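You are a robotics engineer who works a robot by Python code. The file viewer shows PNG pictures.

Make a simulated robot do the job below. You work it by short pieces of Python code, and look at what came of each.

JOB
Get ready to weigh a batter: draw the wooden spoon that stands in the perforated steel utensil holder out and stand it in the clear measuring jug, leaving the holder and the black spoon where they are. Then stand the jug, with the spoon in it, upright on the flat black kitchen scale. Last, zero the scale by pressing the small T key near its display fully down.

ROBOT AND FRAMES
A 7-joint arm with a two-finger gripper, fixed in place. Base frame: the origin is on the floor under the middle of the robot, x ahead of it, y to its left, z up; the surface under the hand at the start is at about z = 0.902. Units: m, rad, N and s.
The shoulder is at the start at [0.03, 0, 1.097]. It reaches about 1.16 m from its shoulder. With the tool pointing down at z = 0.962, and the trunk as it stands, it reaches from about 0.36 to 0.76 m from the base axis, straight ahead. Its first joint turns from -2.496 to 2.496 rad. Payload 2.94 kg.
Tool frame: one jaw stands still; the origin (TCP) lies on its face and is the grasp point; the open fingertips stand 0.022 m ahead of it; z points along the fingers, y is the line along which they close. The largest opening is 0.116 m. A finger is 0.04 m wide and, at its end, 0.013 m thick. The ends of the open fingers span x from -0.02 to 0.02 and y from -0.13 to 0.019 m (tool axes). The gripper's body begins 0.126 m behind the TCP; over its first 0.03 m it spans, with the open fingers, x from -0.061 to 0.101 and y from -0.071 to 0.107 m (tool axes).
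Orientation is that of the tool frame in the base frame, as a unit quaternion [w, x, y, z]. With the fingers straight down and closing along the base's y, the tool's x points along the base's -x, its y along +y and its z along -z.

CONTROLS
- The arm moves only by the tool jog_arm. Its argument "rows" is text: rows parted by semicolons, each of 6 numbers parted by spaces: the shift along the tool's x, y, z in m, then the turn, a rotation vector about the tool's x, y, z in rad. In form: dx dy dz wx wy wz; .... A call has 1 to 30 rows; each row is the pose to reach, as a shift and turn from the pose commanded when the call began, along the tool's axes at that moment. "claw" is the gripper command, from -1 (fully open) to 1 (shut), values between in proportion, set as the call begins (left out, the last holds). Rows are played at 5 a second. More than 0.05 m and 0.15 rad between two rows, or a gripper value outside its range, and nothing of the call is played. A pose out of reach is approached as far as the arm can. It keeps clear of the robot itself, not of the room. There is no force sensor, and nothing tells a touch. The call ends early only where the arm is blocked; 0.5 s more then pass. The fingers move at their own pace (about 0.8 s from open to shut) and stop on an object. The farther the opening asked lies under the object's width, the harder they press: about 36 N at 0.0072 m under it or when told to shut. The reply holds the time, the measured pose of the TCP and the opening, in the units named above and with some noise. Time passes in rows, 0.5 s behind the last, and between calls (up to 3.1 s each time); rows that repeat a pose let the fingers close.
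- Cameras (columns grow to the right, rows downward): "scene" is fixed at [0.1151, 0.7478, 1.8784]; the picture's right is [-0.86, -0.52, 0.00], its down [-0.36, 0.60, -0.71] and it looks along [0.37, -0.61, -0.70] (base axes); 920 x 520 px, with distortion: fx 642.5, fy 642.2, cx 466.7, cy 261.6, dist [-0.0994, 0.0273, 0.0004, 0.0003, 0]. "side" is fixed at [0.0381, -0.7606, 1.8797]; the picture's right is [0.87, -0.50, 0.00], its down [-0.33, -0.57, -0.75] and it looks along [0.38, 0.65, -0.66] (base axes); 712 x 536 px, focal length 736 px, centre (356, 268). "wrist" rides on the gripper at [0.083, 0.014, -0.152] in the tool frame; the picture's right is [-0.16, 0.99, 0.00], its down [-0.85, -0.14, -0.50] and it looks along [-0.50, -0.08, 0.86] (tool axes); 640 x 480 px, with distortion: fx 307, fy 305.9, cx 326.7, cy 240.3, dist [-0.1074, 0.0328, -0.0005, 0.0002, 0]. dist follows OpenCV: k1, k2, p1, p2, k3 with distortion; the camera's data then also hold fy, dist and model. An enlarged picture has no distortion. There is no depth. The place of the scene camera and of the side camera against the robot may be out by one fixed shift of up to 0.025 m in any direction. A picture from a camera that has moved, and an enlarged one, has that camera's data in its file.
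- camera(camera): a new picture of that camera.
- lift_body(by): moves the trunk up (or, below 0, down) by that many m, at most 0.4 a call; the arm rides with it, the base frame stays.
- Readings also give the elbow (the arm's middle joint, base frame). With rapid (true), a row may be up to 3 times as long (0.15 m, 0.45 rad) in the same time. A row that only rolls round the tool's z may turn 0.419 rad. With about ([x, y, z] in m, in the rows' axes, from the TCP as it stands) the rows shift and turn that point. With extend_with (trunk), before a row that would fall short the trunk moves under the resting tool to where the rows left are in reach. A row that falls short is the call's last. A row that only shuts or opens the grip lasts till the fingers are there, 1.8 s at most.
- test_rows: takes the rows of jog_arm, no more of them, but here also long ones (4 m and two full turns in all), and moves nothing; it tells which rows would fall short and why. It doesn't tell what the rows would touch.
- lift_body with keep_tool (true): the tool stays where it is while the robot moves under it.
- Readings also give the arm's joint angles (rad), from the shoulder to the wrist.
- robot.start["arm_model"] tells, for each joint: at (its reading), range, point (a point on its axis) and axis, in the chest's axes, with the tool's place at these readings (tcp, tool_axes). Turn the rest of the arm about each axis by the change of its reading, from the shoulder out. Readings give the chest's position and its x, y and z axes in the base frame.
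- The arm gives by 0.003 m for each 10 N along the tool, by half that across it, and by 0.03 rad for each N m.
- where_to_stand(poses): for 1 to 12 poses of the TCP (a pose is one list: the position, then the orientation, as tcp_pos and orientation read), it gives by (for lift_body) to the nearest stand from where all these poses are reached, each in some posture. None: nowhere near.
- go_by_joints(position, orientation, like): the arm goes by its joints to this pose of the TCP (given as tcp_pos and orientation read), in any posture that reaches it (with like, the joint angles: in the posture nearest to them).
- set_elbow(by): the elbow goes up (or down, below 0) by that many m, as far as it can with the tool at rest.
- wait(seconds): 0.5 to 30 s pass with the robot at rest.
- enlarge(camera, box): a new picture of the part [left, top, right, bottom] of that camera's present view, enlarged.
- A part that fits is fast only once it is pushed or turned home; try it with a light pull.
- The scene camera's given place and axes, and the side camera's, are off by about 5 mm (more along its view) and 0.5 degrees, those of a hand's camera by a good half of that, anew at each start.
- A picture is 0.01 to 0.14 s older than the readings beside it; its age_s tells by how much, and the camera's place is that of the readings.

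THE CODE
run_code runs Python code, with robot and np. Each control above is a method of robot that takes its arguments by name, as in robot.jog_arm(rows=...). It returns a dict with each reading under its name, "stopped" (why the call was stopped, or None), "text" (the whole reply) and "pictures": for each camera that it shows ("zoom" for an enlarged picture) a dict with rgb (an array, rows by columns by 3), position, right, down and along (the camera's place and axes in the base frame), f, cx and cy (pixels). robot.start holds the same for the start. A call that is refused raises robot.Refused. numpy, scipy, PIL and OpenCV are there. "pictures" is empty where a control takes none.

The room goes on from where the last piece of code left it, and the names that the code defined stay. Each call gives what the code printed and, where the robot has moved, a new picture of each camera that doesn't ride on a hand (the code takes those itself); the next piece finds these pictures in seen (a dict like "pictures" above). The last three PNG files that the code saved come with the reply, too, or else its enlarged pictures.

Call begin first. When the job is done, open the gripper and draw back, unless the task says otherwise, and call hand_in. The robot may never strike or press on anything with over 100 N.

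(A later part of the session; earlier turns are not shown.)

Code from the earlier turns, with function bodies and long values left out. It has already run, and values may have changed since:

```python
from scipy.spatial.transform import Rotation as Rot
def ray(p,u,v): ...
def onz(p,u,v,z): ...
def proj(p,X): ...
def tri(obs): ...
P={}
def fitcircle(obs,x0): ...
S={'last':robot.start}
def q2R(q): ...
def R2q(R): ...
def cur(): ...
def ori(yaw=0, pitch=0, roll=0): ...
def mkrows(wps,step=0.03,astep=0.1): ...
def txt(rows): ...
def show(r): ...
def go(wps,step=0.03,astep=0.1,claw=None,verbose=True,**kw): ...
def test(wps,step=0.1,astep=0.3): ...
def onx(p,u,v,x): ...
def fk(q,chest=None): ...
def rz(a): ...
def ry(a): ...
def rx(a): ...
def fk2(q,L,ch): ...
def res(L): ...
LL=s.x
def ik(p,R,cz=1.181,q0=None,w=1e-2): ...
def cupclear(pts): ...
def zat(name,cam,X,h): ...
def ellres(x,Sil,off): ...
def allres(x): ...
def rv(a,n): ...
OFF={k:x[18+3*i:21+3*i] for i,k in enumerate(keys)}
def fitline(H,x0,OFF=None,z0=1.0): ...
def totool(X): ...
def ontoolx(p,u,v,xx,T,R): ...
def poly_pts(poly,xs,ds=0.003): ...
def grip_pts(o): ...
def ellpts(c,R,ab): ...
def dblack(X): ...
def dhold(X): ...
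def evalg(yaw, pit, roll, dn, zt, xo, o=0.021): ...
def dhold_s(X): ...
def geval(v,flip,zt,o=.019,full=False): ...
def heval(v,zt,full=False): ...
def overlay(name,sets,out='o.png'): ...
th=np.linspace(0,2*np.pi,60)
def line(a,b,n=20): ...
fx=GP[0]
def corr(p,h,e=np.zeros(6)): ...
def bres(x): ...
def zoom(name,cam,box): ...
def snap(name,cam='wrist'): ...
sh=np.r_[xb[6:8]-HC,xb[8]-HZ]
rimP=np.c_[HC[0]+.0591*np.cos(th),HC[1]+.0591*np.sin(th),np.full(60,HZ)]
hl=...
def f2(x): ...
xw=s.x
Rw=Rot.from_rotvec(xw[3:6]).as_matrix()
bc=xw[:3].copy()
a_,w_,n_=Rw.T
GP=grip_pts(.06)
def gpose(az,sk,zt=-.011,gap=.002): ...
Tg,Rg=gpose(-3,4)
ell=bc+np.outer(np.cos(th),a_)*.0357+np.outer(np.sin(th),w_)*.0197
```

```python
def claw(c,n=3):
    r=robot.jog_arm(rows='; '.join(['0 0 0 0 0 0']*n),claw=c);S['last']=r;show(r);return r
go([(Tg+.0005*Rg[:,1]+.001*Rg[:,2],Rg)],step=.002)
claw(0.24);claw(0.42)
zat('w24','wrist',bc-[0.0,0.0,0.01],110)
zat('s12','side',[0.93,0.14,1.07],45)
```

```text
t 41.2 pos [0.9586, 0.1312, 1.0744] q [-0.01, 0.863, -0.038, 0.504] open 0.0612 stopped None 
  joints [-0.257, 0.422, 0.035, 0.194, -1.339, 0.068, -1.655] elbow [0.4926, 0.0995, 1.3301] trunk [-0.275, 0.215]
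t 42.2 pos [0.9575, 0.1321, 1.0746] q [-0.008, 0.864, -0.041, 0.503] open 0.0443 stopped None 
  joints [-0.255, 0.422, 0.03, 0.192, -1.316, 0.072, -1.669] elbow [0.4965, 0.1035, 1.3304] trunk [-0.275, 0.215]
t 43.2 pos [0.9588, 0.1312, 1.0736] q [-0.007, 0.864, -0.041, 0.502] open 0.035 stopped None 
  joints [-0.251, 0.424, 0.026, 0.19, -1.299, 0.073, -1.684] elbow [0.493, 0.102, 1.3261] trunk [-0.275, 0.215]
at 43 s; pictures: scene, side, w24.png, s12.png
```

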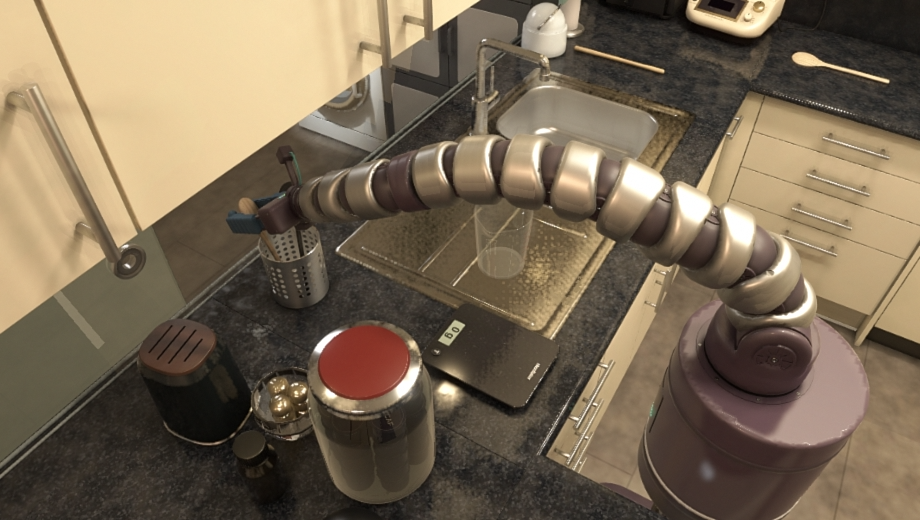

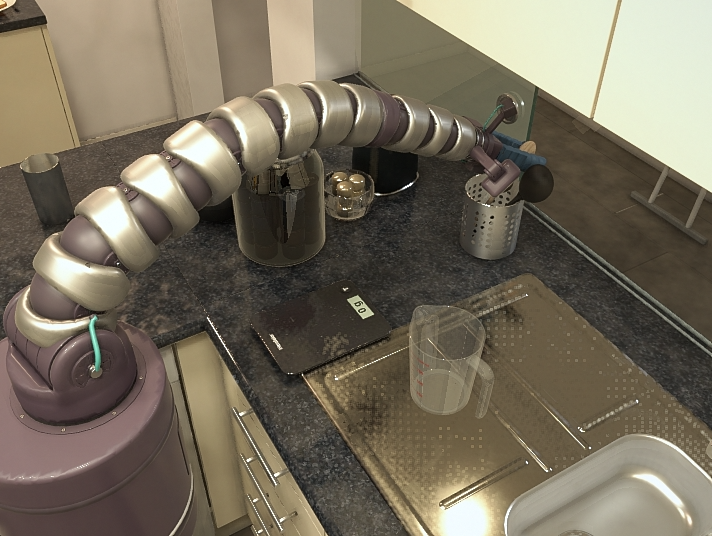

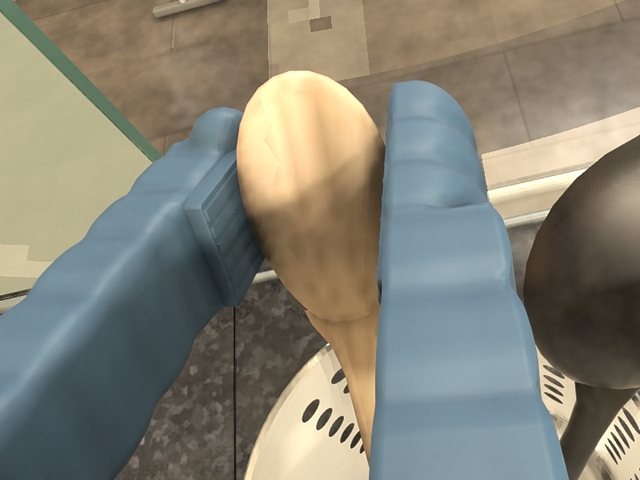

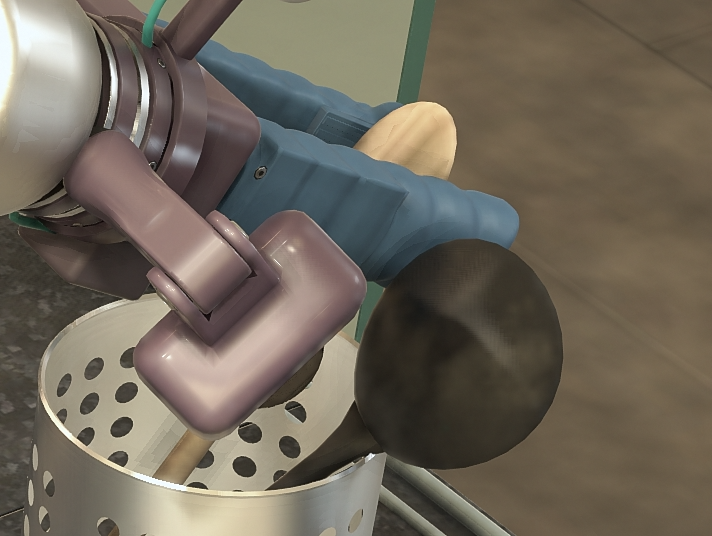

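```python
claw(0.48)
T,R=cur()
bc_t=np.array([0,-.0185,0]);bc_t[[0,2]]=(R.T@(bc-T))[[0,2]]
ax_t=R.T@hl[1];foot_t=bc_t-ax_t*.205;print(bc_t,ax_t,T+R@foot_t)
def spose(foot,lean,head,twist=0):
    # tool pose which puts the spoon's foot here, leaning by lean (deg) toward heading head
    Rs=rz(np.radians(head))@ry(np.radians(lean))@rz(np.radians(twist))   # col 2 = spoon axis, col 0 ~ tool z
    zt=np.array([0,0,1.])-ax_t*ax_t[2];zt/=np.linalg.norm(zt);B=np.c_[zt,np.cross(ax_t,zt),ax_t]
    Rt=Rs@B.T;return np.array(foot)-Rt@foot_t,Rt
print(spose(T+R@foot_t,33.5,-7,6),T,R)
plan=[([.850,.166,.935],26,-5,5),([.862,.163,.98],18,0,3),([.866,.162,1.02],12,3,2),([.866,.162,1.07],10,5,0)]
for cz in (1.181,1.08,1.0):
    q=S['last']['joint angles']
    for pl in plan:
        Tt,Rt=spose(*pl);q,e,pts=ik(Tt,Rt,cz,q0=q);print(cz,Tt,q,round(e,4),round(cupclear(pts),3))
test([spose(*pl) for pl in plan])
```

```text
t 44.2 pos [0.9587, 0.1304, 1.0751] q [-0.007, 0.864, -0.041, 0.501] open 0.0334 stopped None 
  joints [-0.248, 0.422, 0.024, 0.19, -1.286, 0.073, -1.695] elbow [0.4946, 0.1026, 1.3292] trunk [-0.275, 0.215]
[-0.0006 -0.0185 -0.0131] [ 0.998  -0.0133  0.0621] [0.836  0.1628 0.9111]
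(array([0.9591, 0.1306, 1.0748]), array([[ 0.4943, -0.0413,  0.8683],
       [-0.0806, -0.9967, -0.0015],
       [ 0.8655, -0.0693, -0.4961]])) [0.9587 0.1304 1.0751] [[ 0.4942 -0.0639  0.867 ]
 [-0.0779 -0.9965 -0.029 ]
 [ 0.8658 -0.0532 -0.4975]]
1.181 [0.9516 0.1397 1.1139] [ 0.2378  0.415  -0.3418  0.1824 -1.5292  0.0969 -1.201 ] 0.0 0.17
1.181 [0.939  0.1452 1.1717] [ 0.5257  0.3914 -0.5373  0.1574 -1.6285  0.1089 -1.0052] 0.0 0.175
1.181 [0.9231 0.1469 1.2188] [ 0.6539  0.3464 -0.6283  0.1624 -1.8527  0.1136 -0.6518] 0.0 0.173
1.181 [0.916  0.1478 1.2707] [ 0.6383  0.2938 -0.6283  0.1784 -1.8855  0.0974 -0.502 ] 0.0 0.141
1.08 [0.9516 0.1397 1.1139] [-0.2143  0.3525 -0.0046  0.221  -1.4308  0.0664 -1.5716] 0.0 0.184
1.08 [0.939  0.1452 1.1717] [ 0.3045  0.3165 -0.3898  0.2055 -1.4939  0.0588 -1.124 ] 0.0 0.186
1.08 [0.9231 0.1469 1.2188] [ 0.5747  0.2793 -0.5581  0.17   -1.4861  0.0557 -0.94  ] 0.0 0.185
1.08 [0.916  0.1478 1.2707] [ 0.5397  0.2483 -0.5316  0.181  -1.4596  0.0408 -0.9419] 0.0 0.149
1.0 [0.9516 0.1397 1.1139] [-0.2693  0.3336  0.035   0.1811 -0.7237  0.1029 -2.3444] 0.0 0.209
1.0 [0.939  0.1452 1.1717] [ 0.0803  0.2936 -0.215   0.2098 -0.8817  0.0541 -1.9228] 0.0 0.196
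1.0 [0.9231 0.1469 1.2188] [ 0.3666  0.2573 -0.4037  0.1931 -0.8564  0.0318 -1.7018] 0.0 0.19
1.0 [0.916  0.1478 1.2707] [ 0.2258  0.243  -0.3061  0.2104 -0.8569  0.028  -1.8182] 0.0 0.152
every row is in reach
at 44 s; pictures: scene, side
```

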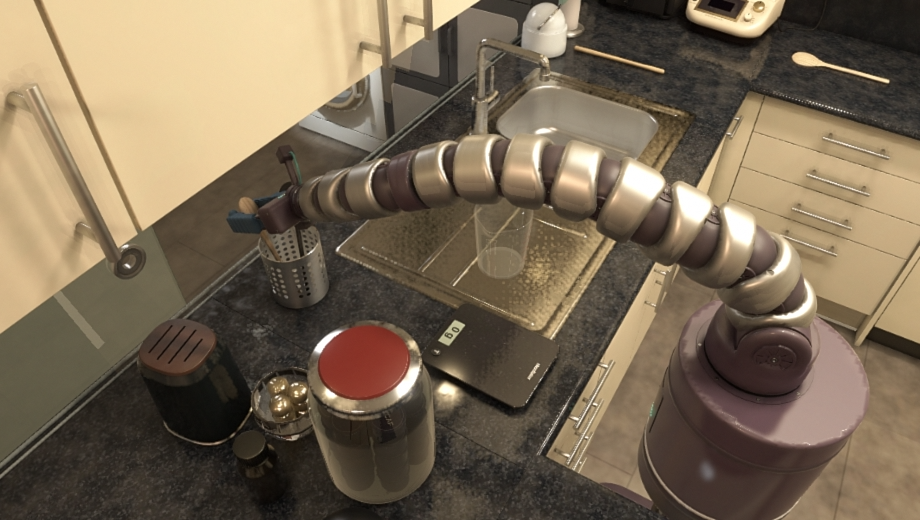

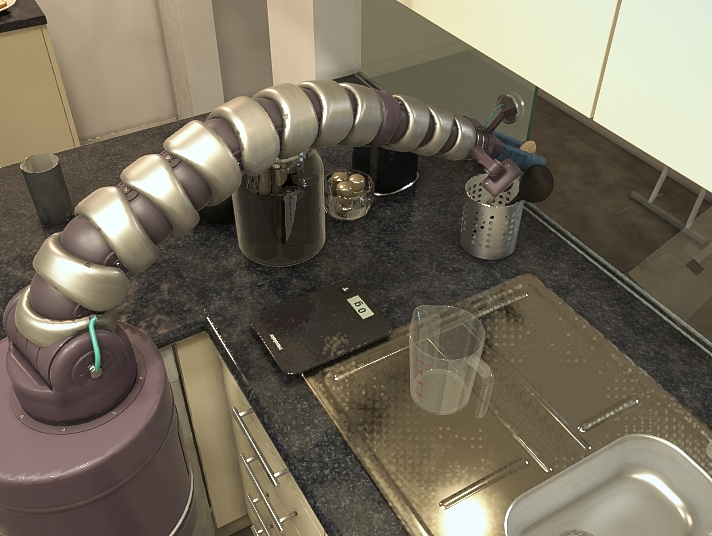

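```python
def armchk():
    r=S['last'];pts,_=fk2(r['joint angles'],LL,np.array(r['chest position']))
    d=[]
    for a,b in zip(pts[:-1],pts[1:]):
        for t in np.linspace(0,1,5):
            x=a+(b-a)*t;d.append(np.hypot(max(0,np.hypot(x[0]-.509,x[1]-.366)-.085),max(0,x[2]-1.165)))
    print('centreline: cupboard',round(cupclear(pts),3),'jar',round(min(d),3))
go([spose(*plan[0])],step=.006,astep=.02);armchk()
go([spose(*plan[1])],step=.008,astep=.03);armchk()
snap('w25')
zat('s13','side',[0.90,0.14,1.09],70)
```

```text
t 46.1 pos [0.9485, 0.1407, 1.1127] q [-0.018, 0.829, -0.018, 0.558] open 0.0334 stopped None 
  joints [-0.853, 0.431, 0.454, 0.14, -1.684, 0.014, -1.62] elbow [0.4549, 0.1272, 1.3118] trunk [-0.275, 0.215]
centreline: cupboard 0.184 jar 0.187
t 48.7 pos [0.942, 0.1451, 1.1735] q [-0.024, 0.789, 0.012, 0.613] open 0.0334 stopped None 
  joints [-1.094, 0.438, 0.607, 0.089, -1.74, -0.031, -1.651] elbow [0.4263, 0.1356, 1.3068] trunk [-0.275, 0.215]
centreline: cupboard 0.188 jar 0.191
at 49 s; pictures: scene, side, w25.png, s13.png
```

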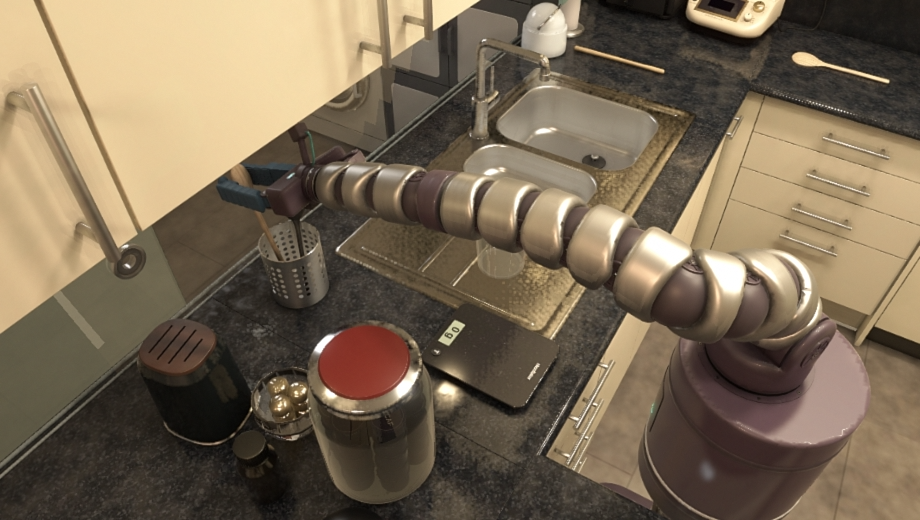

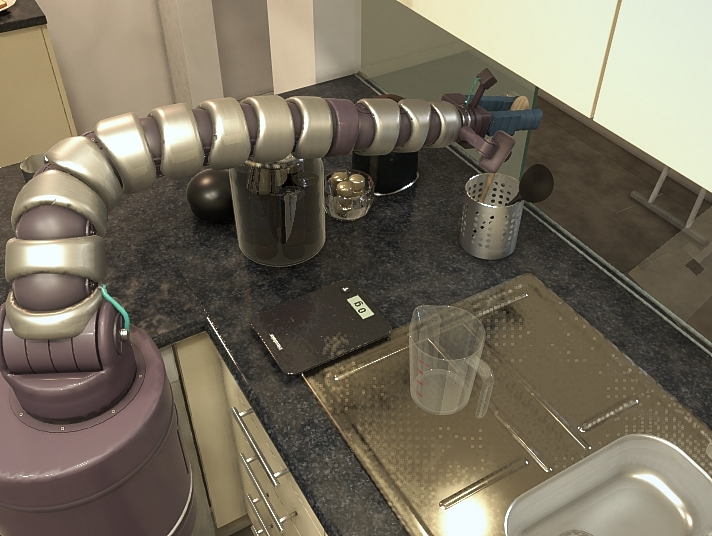

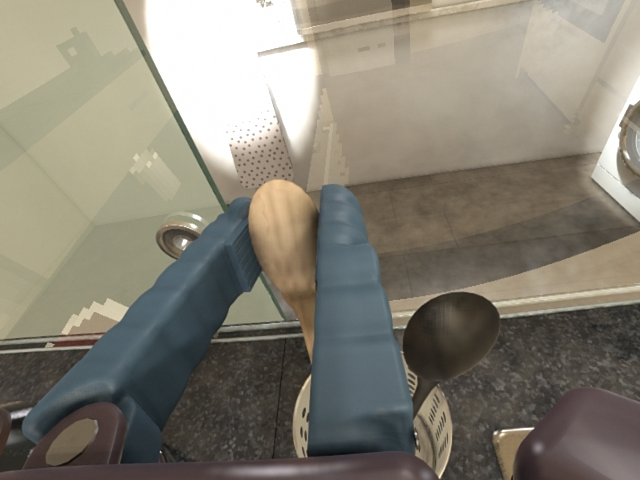

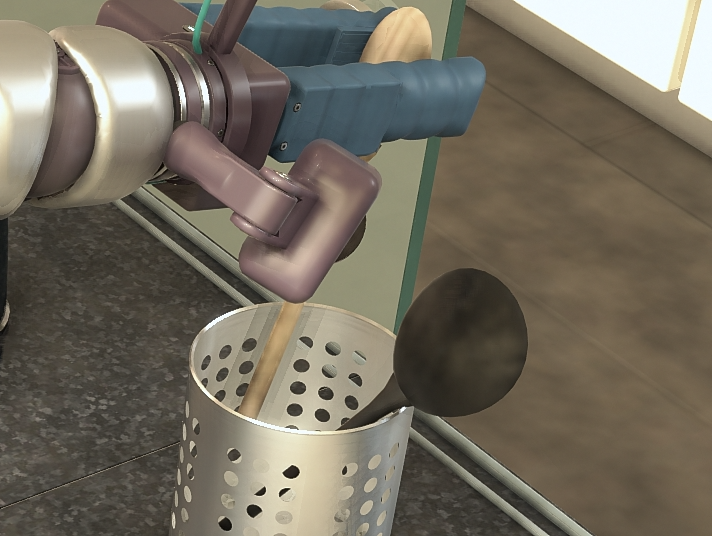

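```python
r=test([spose(*pl) for pl in plan[2:]],step=.02)
if 'every row' in r['text']:
    go([spose(*plan[2])],step=.01,astep=.03);armchk()
    go([spose(*plan[3])],step=.01,astep=.03);armchk()
snap('w26')
zat('s14','side',[0.88,0.15,1.12],85)
zat('c6','scene',[0.88,0.15,1.10],75)
```

```text
would fall short: row 3, 4, 5, 6 (row 3: joint 3, 7 at its end (1 is at the shoulder); short by 0.009 m and 0.017 rad; another posture of the arm reaches the last pose; with extend_with the robot looks for a place from which the rows are in reach)
at 49 s; pictures: scene, side, w26.png, s14.png, c6.png
```

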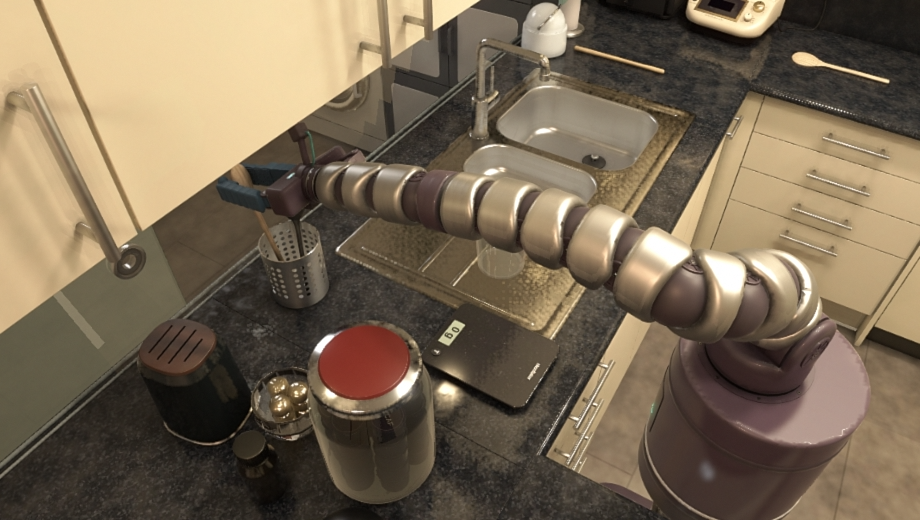

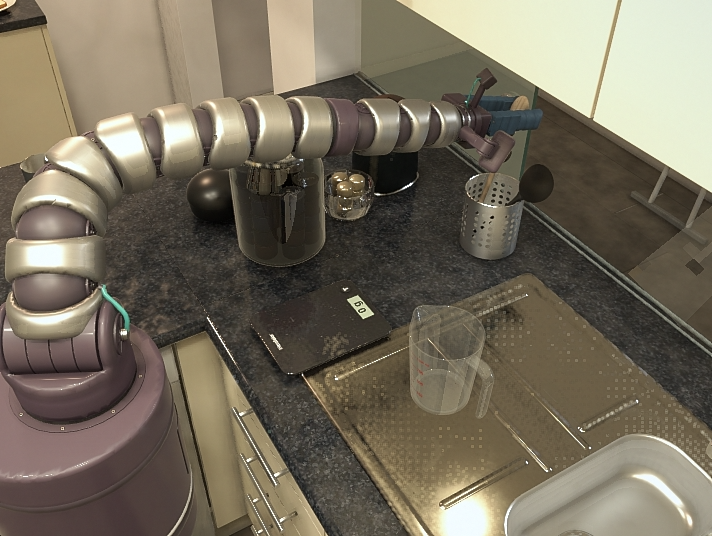

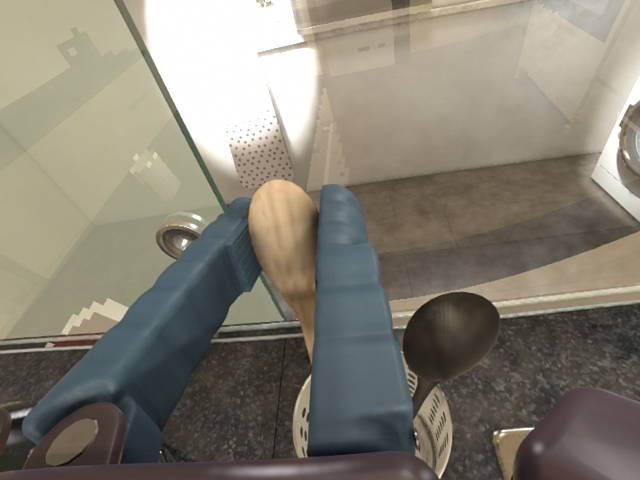

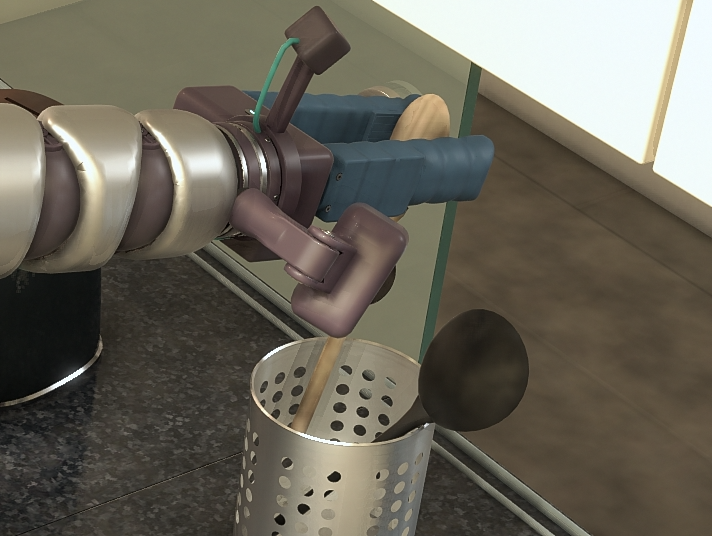

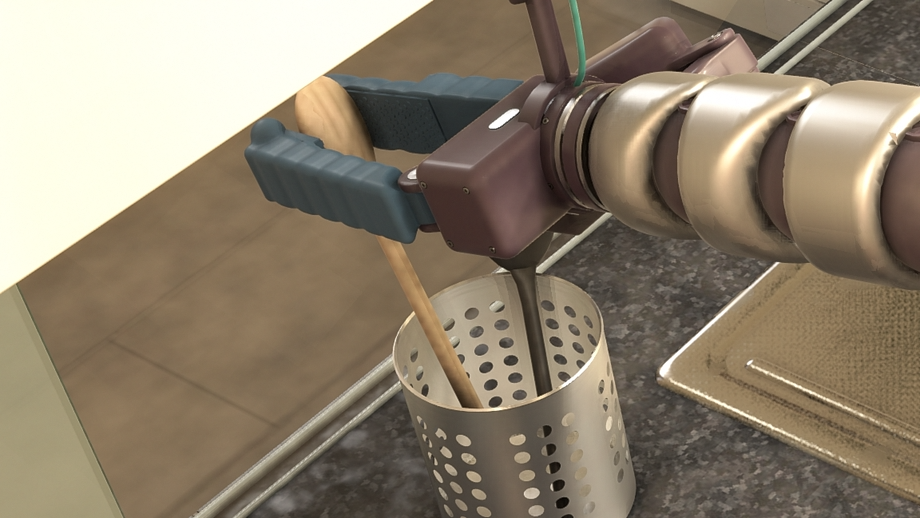

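```python
r=robot.lift_body(by=0.085);S['last']=r;show(r);armchk()
zat('s15','side',[0.88,0.15,1.12],85)
zat('c7','scene',[0.88,0.15,1.10],75)
```

```text
t 50.3 pos [0.9411, 0.1451, 1.2588] q [-0.026, 0.791, 0.01, 0.611] open 0.0334 stopped None 
  joints [-1.093, 0.436, 0.607, 0.087, -1.847, -0.031, -1.543] elbow [0.4272, 0.1321, 1.3915] trunk [-0.36, 0.13]
centreline: cupboard 0.105 jar 0.251
at 50 s; pictures: scene, side, s15.png, c7.png
```

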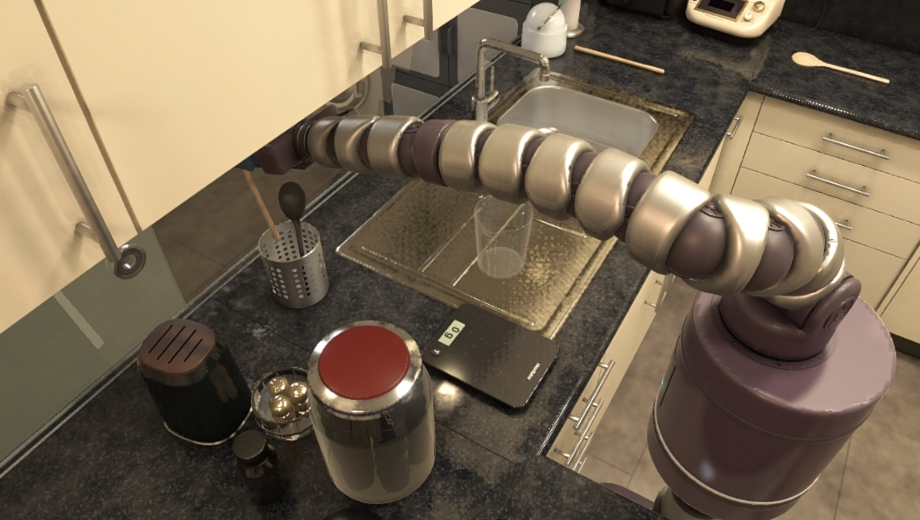

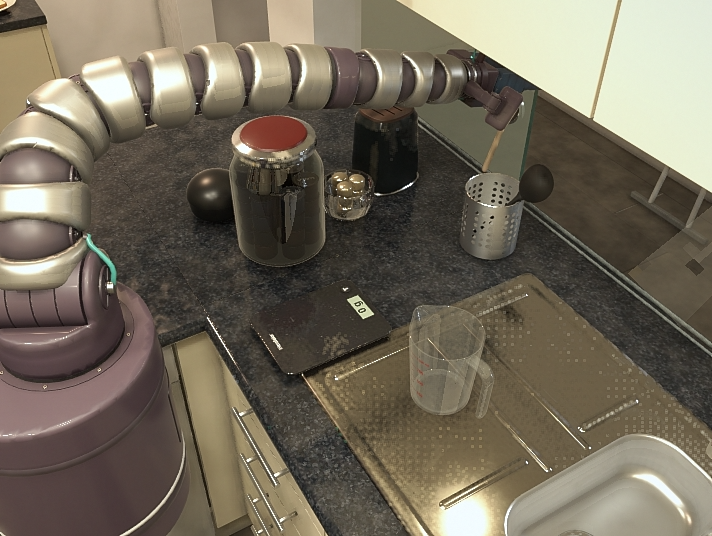

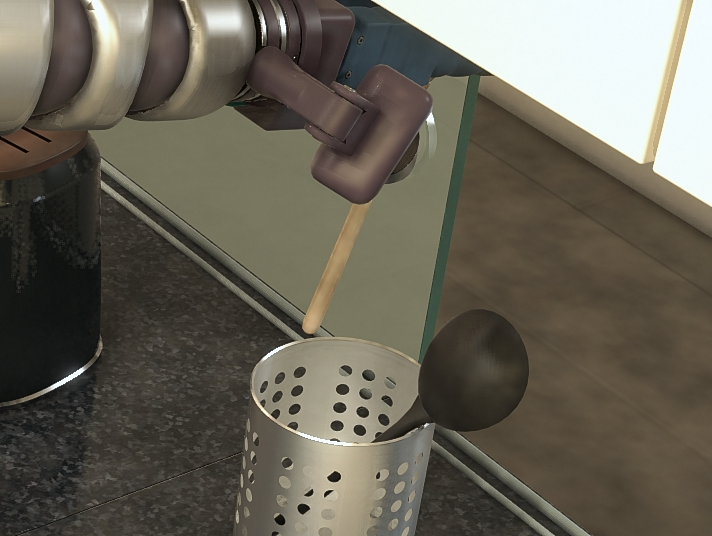

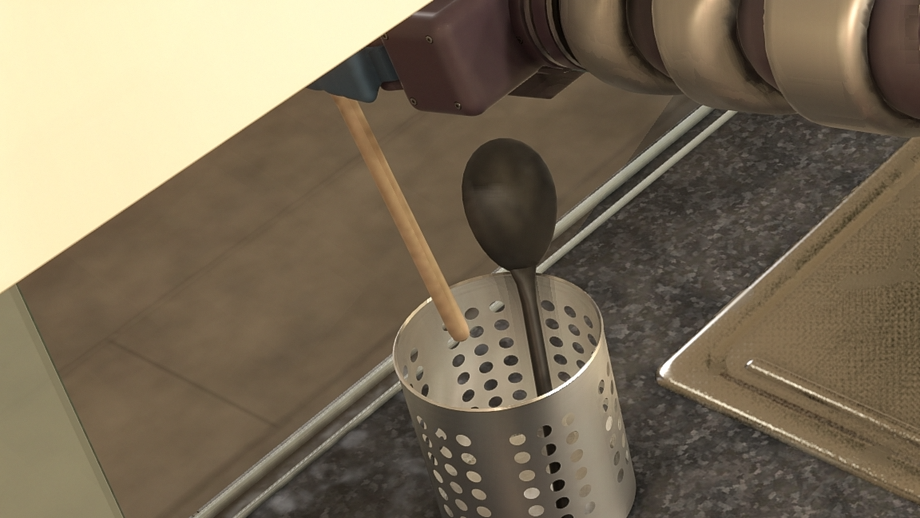

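```python
OS=OFF['s4']+sh;OC=OFF['c2']+sh
def fx_(k): return dict(P[k],position=P[k]['position']+(OS if k.startswith('s') else OC))
T,R=cur()
X,e=tri([(fx_('s15'),310,332),(fx_('c7'),462,339)]);print(X,e,T+R@foot_t,R.T@(X-T),foot_t)
q=S['last']['joint angles']
for cz in (1.266,1.2,1.15,1.1,1.05,1.0,.95):
    q,e,pts=ik(T,R,cz,q0=q);print(cz,q,round(e,4),round(cupclear(pts),3))
for pl in [([.78,.13,1.065],18,0,0),([.66,0,1.075],25,-8,0),([.57,-.14,1.075],28,-15,0),([.545,-.135,1.0],28,-15,0),([.52,-.13,.915],33,-15,0)]:
    Tt,Rt=spose(*pl)
    for cz in (1.1,1.0,.92):
        q,e,pts=ik(Tt,Rt,cz,q0=[0,.1,0,.4,-1.5,0,-1.5]);print(Tt,cz,q,round(e,4),round(cupclear(pts),3))
```

```text
[0.8694 0.167  1.0641] [0.0004, 0.0004] [0.8635 0.1627 1.0673] [-0.2068 -0.0197 -0.0191] [-0.2052 -0.0158 -0.0258]
1.266 [-1.0754  0.4432  0.592   0.0879 -1.8351 -0.0306 -1.5309] 0.0 0.107
1.2 [-0.9574  0.3591  0.5238  0.1349 -1.9099  0.0089 -1.6324] 0.0 0.107
1.15 [-0.7951  0.3189  0.4198  0.1752 -1.8426  0.0378 -1.698 ] 0.0 0.107
1.1 [-0.5601  0.2992  0.2536  0.2045 -1.5253  0.0549 -1.8646] 0.0 0.109
1.05 [-0.4262  0.2939  0.1491  0.1869 -0.8898  0.0771 -2.3848] 0.0 0.116
1.0 [-0.3801  0.2996  0.1087  0.1405 -0.511   0.1261 -2.7248] 0.0 0.125
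0.95 [-0.3173  0.3231  0.0629  0.0659 -0.3047  0.2008 -2.8877] 0.0 0.131
[0.8561 0.1115 1.257 ] 1.1 [-0.3623  0.1969  0.1441  0.3726 -2.4732  0.1353 -0.8019] 0.0 0.126
[0.8561 0.1115 1.257 ] 1.0 [-0.2044  0.1809 -0.0104  0.3132 -1.3965  0.069  -1.6634] 0.0 0.131
[0.8561 0.1115 1.257 ] 0.92 [-0.4047  0.1839  0.1206  0.2322 -0.8693  0.1391 -2.441 ] 0.0 0.134
[ 0.7554 -0.0321  1.2563] 1.1 [-0.1701  0.0906  0.2024  0.471  -2.3462  0.1475 -1.0383] 0.0 0.128
[ 0.7554 -0.0321  1.2563] 1.0 [-0.1214  0.0748  0.089   0.4047 -1.3293  0.0918 -1.893 ] 0.0 0.128
[ 0.7554 -0.0321  1.2563] 0.92 [-0.3226  0.0687  0.1984  0.323  -1.057   0.1833 -2.4007] 0.0 0.128
[ 0.6698 -0.1859  1.2509] 1.1 [ 0.143   0.0338  0.3034  0.5203 -2.3792  0.1345 -1.2535] 0.0 0.156
[ 0.6698 -0.1859  1.2509] 1.0 [ 0.098   0.0133  0.2126  0.4486 -1.325   0.1016 -2.1562] 0.0 0.156
[ 0.6698 -0.1859  1.2509] 0.92 [-0.1209  0.      0.2881  0.3643 -1.1055  0.2027 -2.5467] 0.0 0.156
[ 0.6448 -0.1809  1.1759] 1.1 [ 0.2449  0.0516  0.3938  0.5903 -2.7959  0.212  -1.0327] 0.0 0.235
[ 0.6448 -0.1809  1.1759] 1.0 [ 0.1769  0.0048  0.2606  0.5306 -2.2497  0.1165 -1.3055] 0.0 0.235
[ 0.6448 -0.1809  1.1759] 0.92 [ 0.1221 -0.0108  0.2081  0.4688 -1.3337  0.1028 -2.1359] 0.0 0.235
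[ 0.6342 -0.1798  1.0808] 1.1 [ 0.2742  0.104   0.6283  0.613  -2.8623  0.2748 -1.433 ] 0.0052 0.299
[ 0.6342 -0.1798  1.0808] 1.0 [ 0.2215  0.0362  0.3414  0.5704 -2.5185  0.1643 -1.1787] 0.0 0.305
[ 0.6342 -0.1798  1.0808] 0.92 [ 0.2311  0.009   0.1457  0.5226 -1.9098  0.0568 -1.4589] 0.0 0.305
at 50 s; pictures: none, as the robot has not moved
```

```python
foot_t=np.array([-.2065,-.019,-.021]);ax_t=bc_t-foot_t;ax_t/=np.linalg.norm(ax_t)
for by in (-.08,-.08):
    r=robot.lift_body(by=by,keep_tool=True);S['last']=r;show(r);armchk()
test([spose([.78,.13,1.065],17,0,0),spose([.66,0,1.075],22,-8,0)],step=.03)
```

```text
t 52.1 pos [0.9413, 0.1453, 1.2584] q [-0.026, 0.791, 0.009, 0.611] open 0.0334 stopped None 
  joints [-0.955, 0.344, 0.524, 0.14, -1.752, 0.014, -1.826] elbow [0.4277, 0.1049, 1.3926] trunk [-0.28, 0.21]
centreline: cupboard 0.107 jar 0.252
t 54.0 pos [0.9415, 0.1443, 1.2592] q [-0.026, 0.791, 0.009, 0.611] open 0.0334 stopped None 
  joints [-0.658, 0.297, 0.325, 0.197, -1.611, 0.052, -1.862] elbow [0.4297, 0.0848, 1.3815] trunk [-0.201, 0.289]
centreline: cupboard 0.107 jar 0.254
every row is in reach
at 54 s; pictures: scene, side
```

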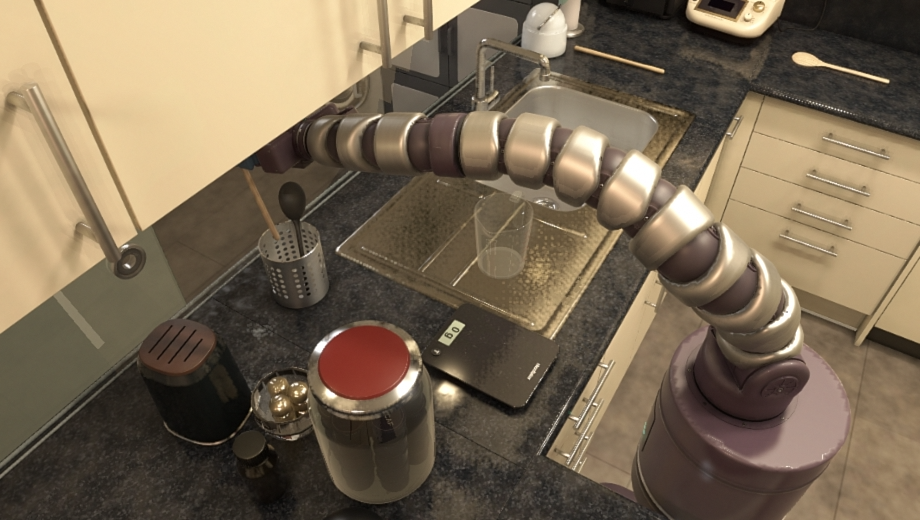

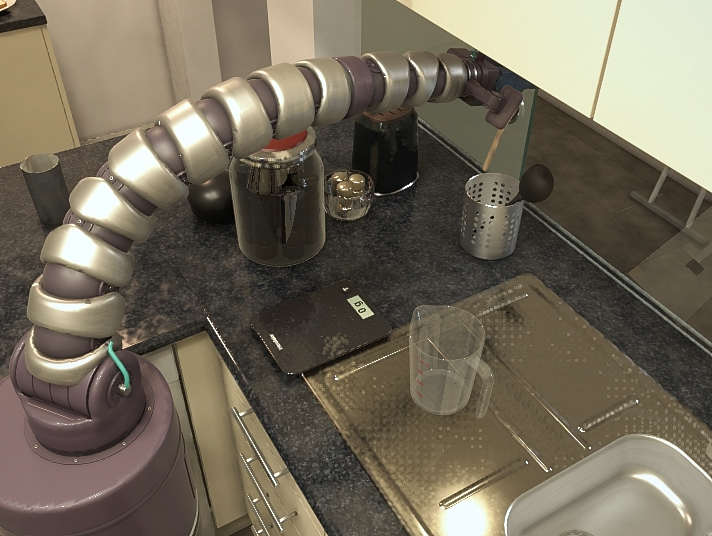

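```python
go([spose([.78,.14,1.065],16,0,0)],step=.012);armchk()
go([spose([.68,0.0,1.06],20,-8,0)],step=.015);armchk()
for by in (-.1,):
    r=robot.lift_body(by=by,keep_tool=True);S['last']=r;show(r);armchk()
snap('w27')
zoom('s16','side',[380,270,520,440]);zoom('c8','scene',[440,170,570,300])
```

```text
t 56.0 pos [0.8489, 0.1209, 1.2591] q [0.002, 0.787, 0.003, 0.617] open 0.0334 stopped None 
  joints [-0.988, 0.12, 0.641, 0.286, -2.627, 0.187, -1.553] elbow [0.3589, 0.0142, 1.3828] trunk [-0.201, 0.289]
centreline: cupboard 0.131 jar 0.236
t 59.0 pos [0.7604, -0.0311, 1.248] q [0.042, 0.803, -0.054, 0.592] open 0.0334 stopped None 
  joints [-0.339, 0.073, 0.496, 0.478, -2.639, 0.248, -1.312] elbow [0.2929, -0.1006, 1.4274] trunk [-0.201, 0.289]
centreline: cupboard 0.148 jar 0.322
t 61.1 pos [0.76, -0.0308, 1.248] q [0.039, 0.803, -0.056, 0.591] open 0.0334 stopped None 
  joints [-0.344, 0.056, 0.335, 0.428, -2.129, 0.182, -1.534] elbow [0.2682, -0.0668, 1.4039] trunk [-0.101, 0.389]
centreline: cupboard 0.153 jar 0.317
at 61 s; pictures: scene, side, w27.png, s16.png, c8.png
```

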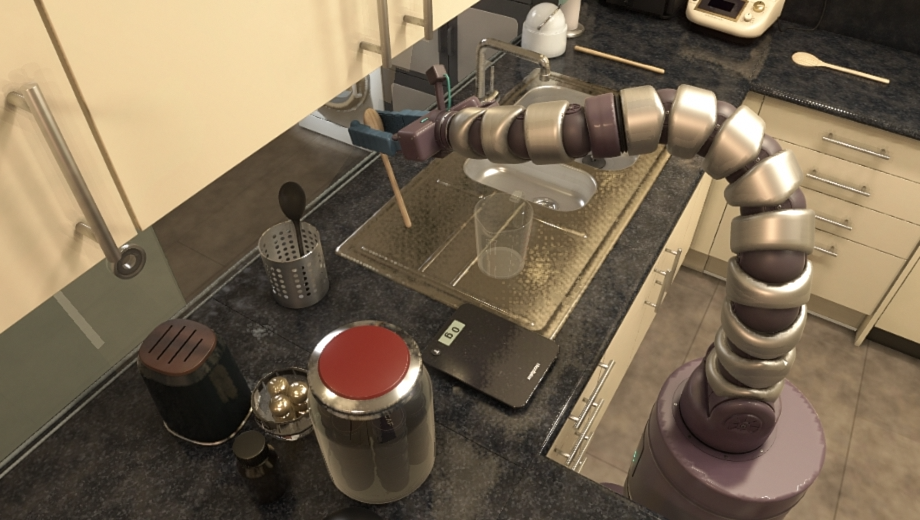

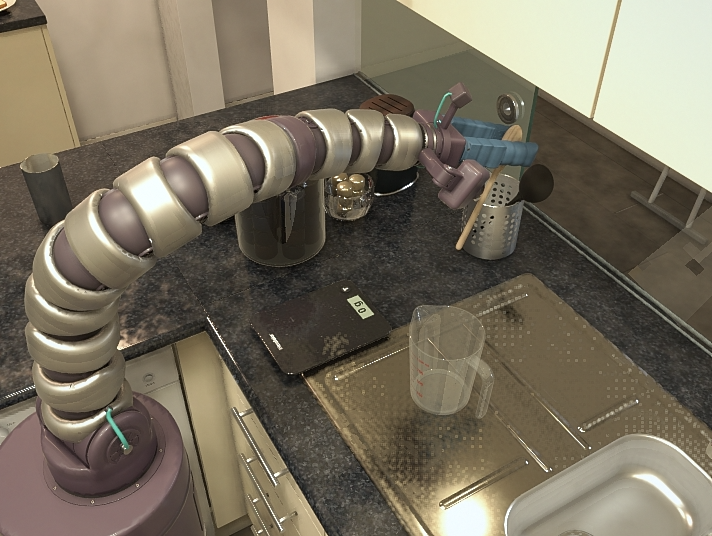

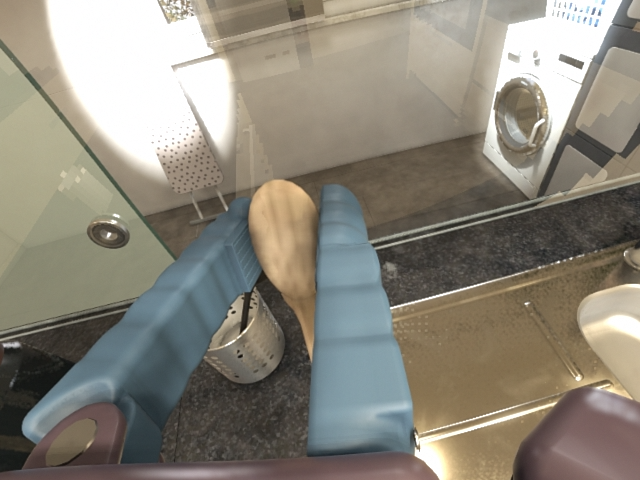

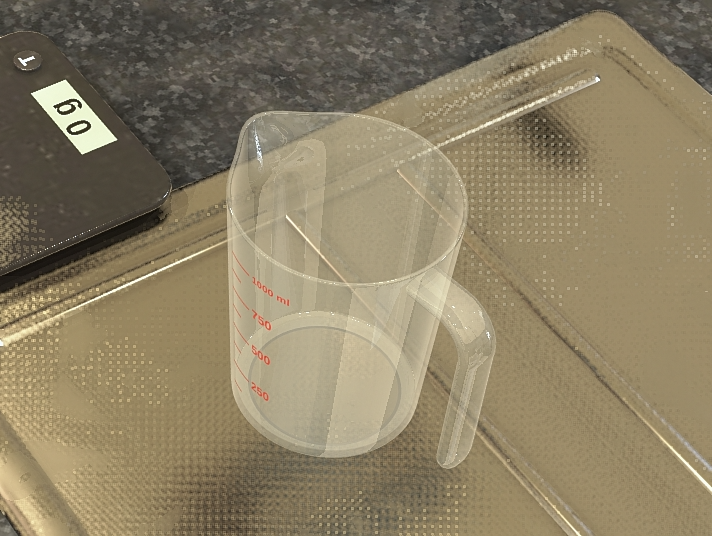

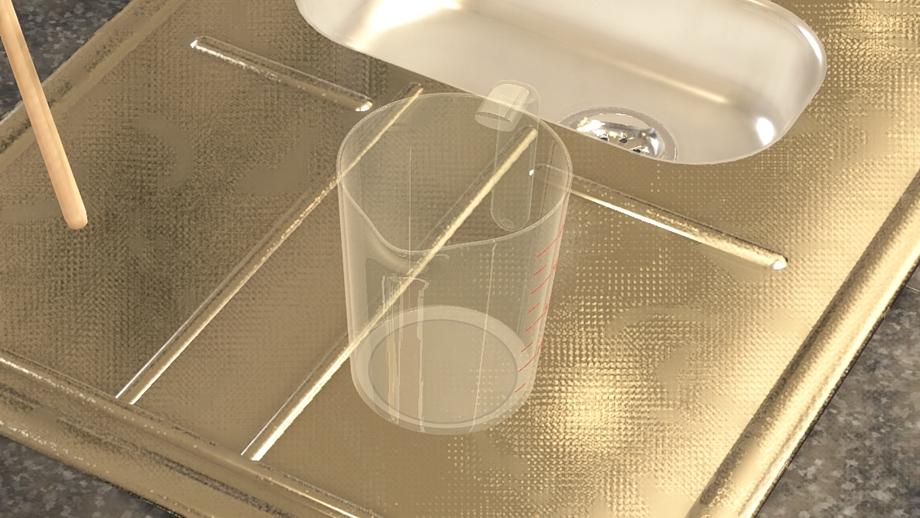

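```python
T,R=cur()
print('foot',tri([(fx_('c8'),78,226),(dict(seen['side'],position=seen['side']['position']+OS),459,249)]),T+R@foot_t)
JR=[(fx_('s16'),[(228,205),(240,240),(270,268),(320,284),(370,285),(420,270),(455,243),(467,208),(455,168),(420,135),(380,119)]),
    (fx_('c8'),[(337,168),(350,135),(385,107),(440,92),(540,122),(565,150),(573,180),(555,212),(520,232)])]
print('rim',fitcircle(JR,[.55,-.14,1.05,.059]))
print('rim+w',fitcircle(JR+[(P['w3'],[(197,270),(205,215),(230,178),(380,128),(420,138),(215,345),(400,393),(450,360)])],[.55,-.14,1.05,.059]))
JB=[(fx_('s16'),[(251,385),(265,345),(325,326),(380,345),(401,388),(385,425),(325,445),(270,425)]),(fx_('c8'),[(370,370),(390,335),(445,319),(500,337),(518,372),(500,405),(445,424),(390,408)])]
print('floor',fitcircle(JB,[.55,-.14,.91,.045]))
print('floor+w',fitcircle(JB+[(P['w3'],[(248,150),(270,105),(325,84),(380,105),(400,155),(380,208),(345,230)])],[.55,-.14,.91,.045]))
print('T',tri([(fx_('c1'),317,374),(fx_('s2'),268,114),(P['w2'],365,378)]))
print('spout',tri([(fx_('c8'),405,251),(fx_('s16'),252,116),(P['w3'],531,228)]))
print('handle end',tri([(fx_('c8'),511,226),(fx_('s16'),448,464),(P['w3'],148,217)]))
```

```text
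foot (array([0.6885, 0.0023, 1.0569]), [0.0003, 0.0003]) [ 0.682  -0.0002  1.0572]
rim (array([ 0.5611, -0.1424,  1.0444,  0.0593]), np.float64(0.0028168060992977972))
rim+w (array([ 0.56  , -0.1436,  1.0448,  0.0593]), np.float64(0.0036854704478026523))
floor (array([ 0.5616, -0.1433,  0.9006,  0.0405]), np.float64(0.0017963635381492843))
floor+w (array([ 0.5601, -0.1437,  0.9009,  0.0407]), np.float64(0.003310543356048752))
T (array([0.5386, 0.1412, 0.9208]), [0.0038, 0.0015, 0.0026])
spout (array([ 0.5501, -0.0737,  1.0462]), [0.0003, 0.0016, 0.0017])
handle end (array([ 0.5673, -0.2362,  0.9303]), [0.0034, 0.0024, 0.0057])
at 61 s; pictures: none, as the robot has not moved
```

```python
foot_t=np.array([-.2065,-.020,-.017]);ax_t=bc_t-foot_t;ax_t/=np.linalg.norm(ax_t)
JC=np.array([.560,-.143])
jp=[([.66,-.04,1.075],22,-10,0),([.572,-.146,1.075],26,-15,0),([.548,-.140,1.0],26,-15,0),([.530,-.135,.935],28,-15,0),([.526,-.134,.914],29,-15,0)]
r=test([spose(*p_) for p_ in jp],step=.025)
if 'every' in r['text']:
    go([spose(*p_) for p_ in jp[:2]],step=.015);armchk()
    zat('s17','side',[.57,-.14,1.03],90);zat('c9','scene',[.57,-.14,1.03],70)
```

```text
every row is in reach
t 65.0 pos [0.6664, -0.189, 1.2564] q [0.075, 0.837, -0.11, 0.53] open 0.0334 stopped None 
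  joints [-0.122, -0.017, 0.421, 0.433, -1.698, 0.209, -2.166] elbow [0.1782, -0.1556, 1.4096] trunk [-0.101, 0.389]
centreline: cupboard 0.15 jar 0.453
at 65 s; pictures: scene, side, s17.png, c9.png
```

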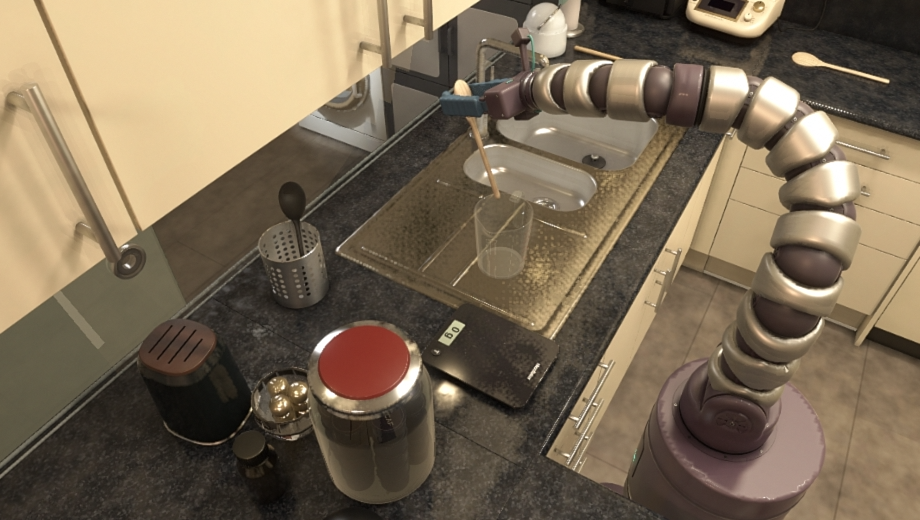

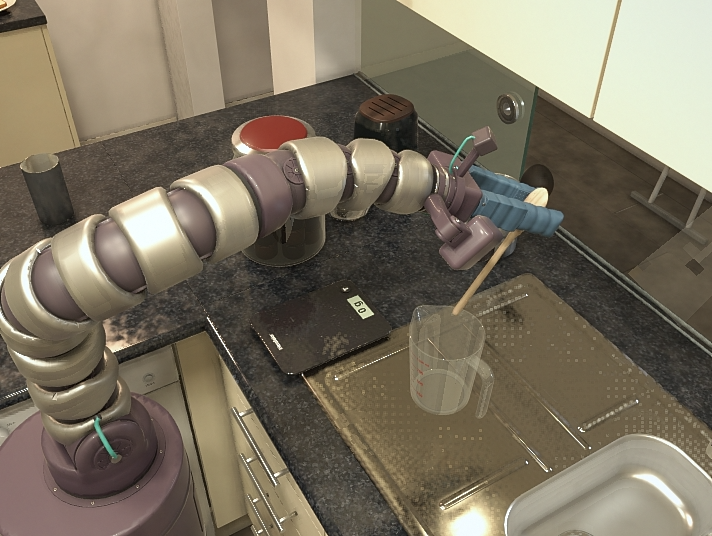

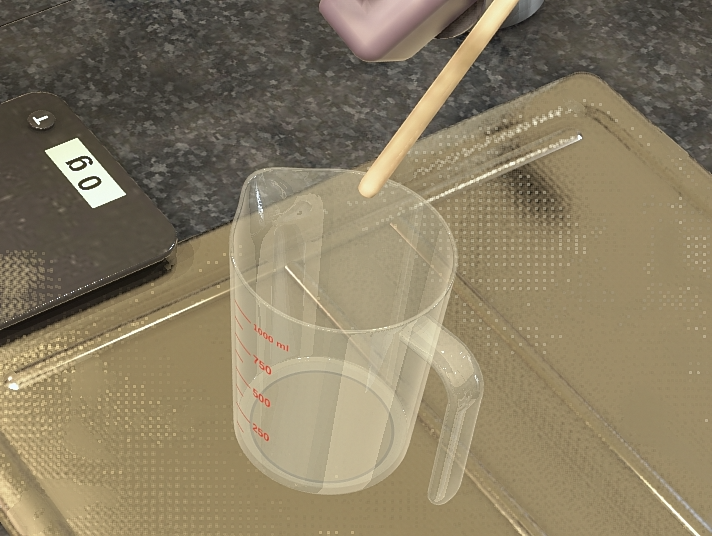

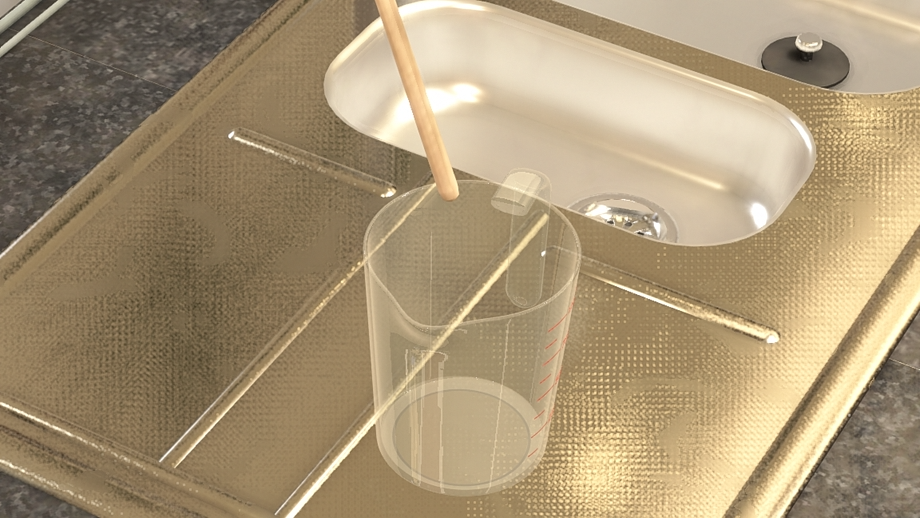

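```python
T,R=cur()
X,e=tri([(fx_('c9'),451,196),(fx_('s17'),366,192)]);print(X,e,T+R@foot_t,R.T@(X-T))
foot_t=R.T@(X-T);ax_t=bc_t-foot_t;ax_t/=np.linalg.norm(ax_t)
if np.linalg.norm(X[:2]-JC)<.03:
    go([spose(*p_) for p_ in jp[2:4]],step=.008);armchk()
    zat('s18','side',[.57,-.14,1.0],95);zat('c10','scene',[.57,-.14,1.0],70);snap('w28')
```

```text
[ 0.5745 -0.1405  1.0771] [0.0007, 0.0007] [ 0.5715 -0.144   1.0767] [-0.2053 -0.0241 -0.0153]
t 70.2 pos [0.6295, -0.1817, 1.1105] q [0.073, 0.849, -0.098, 0.515] open 0.0334 stopped None 
  joints [0.192, 0.012, 0.508, 0.571, -2.433, 0.216, -1.583] elbow [0.1752, -0.1842, 1.3407] trunk [-0.101, 0.389]
centreline: cupboard 0.289 jar 0.419
at 70 s; pictures: scene, side, s18.png, c10.png, w28.png
```

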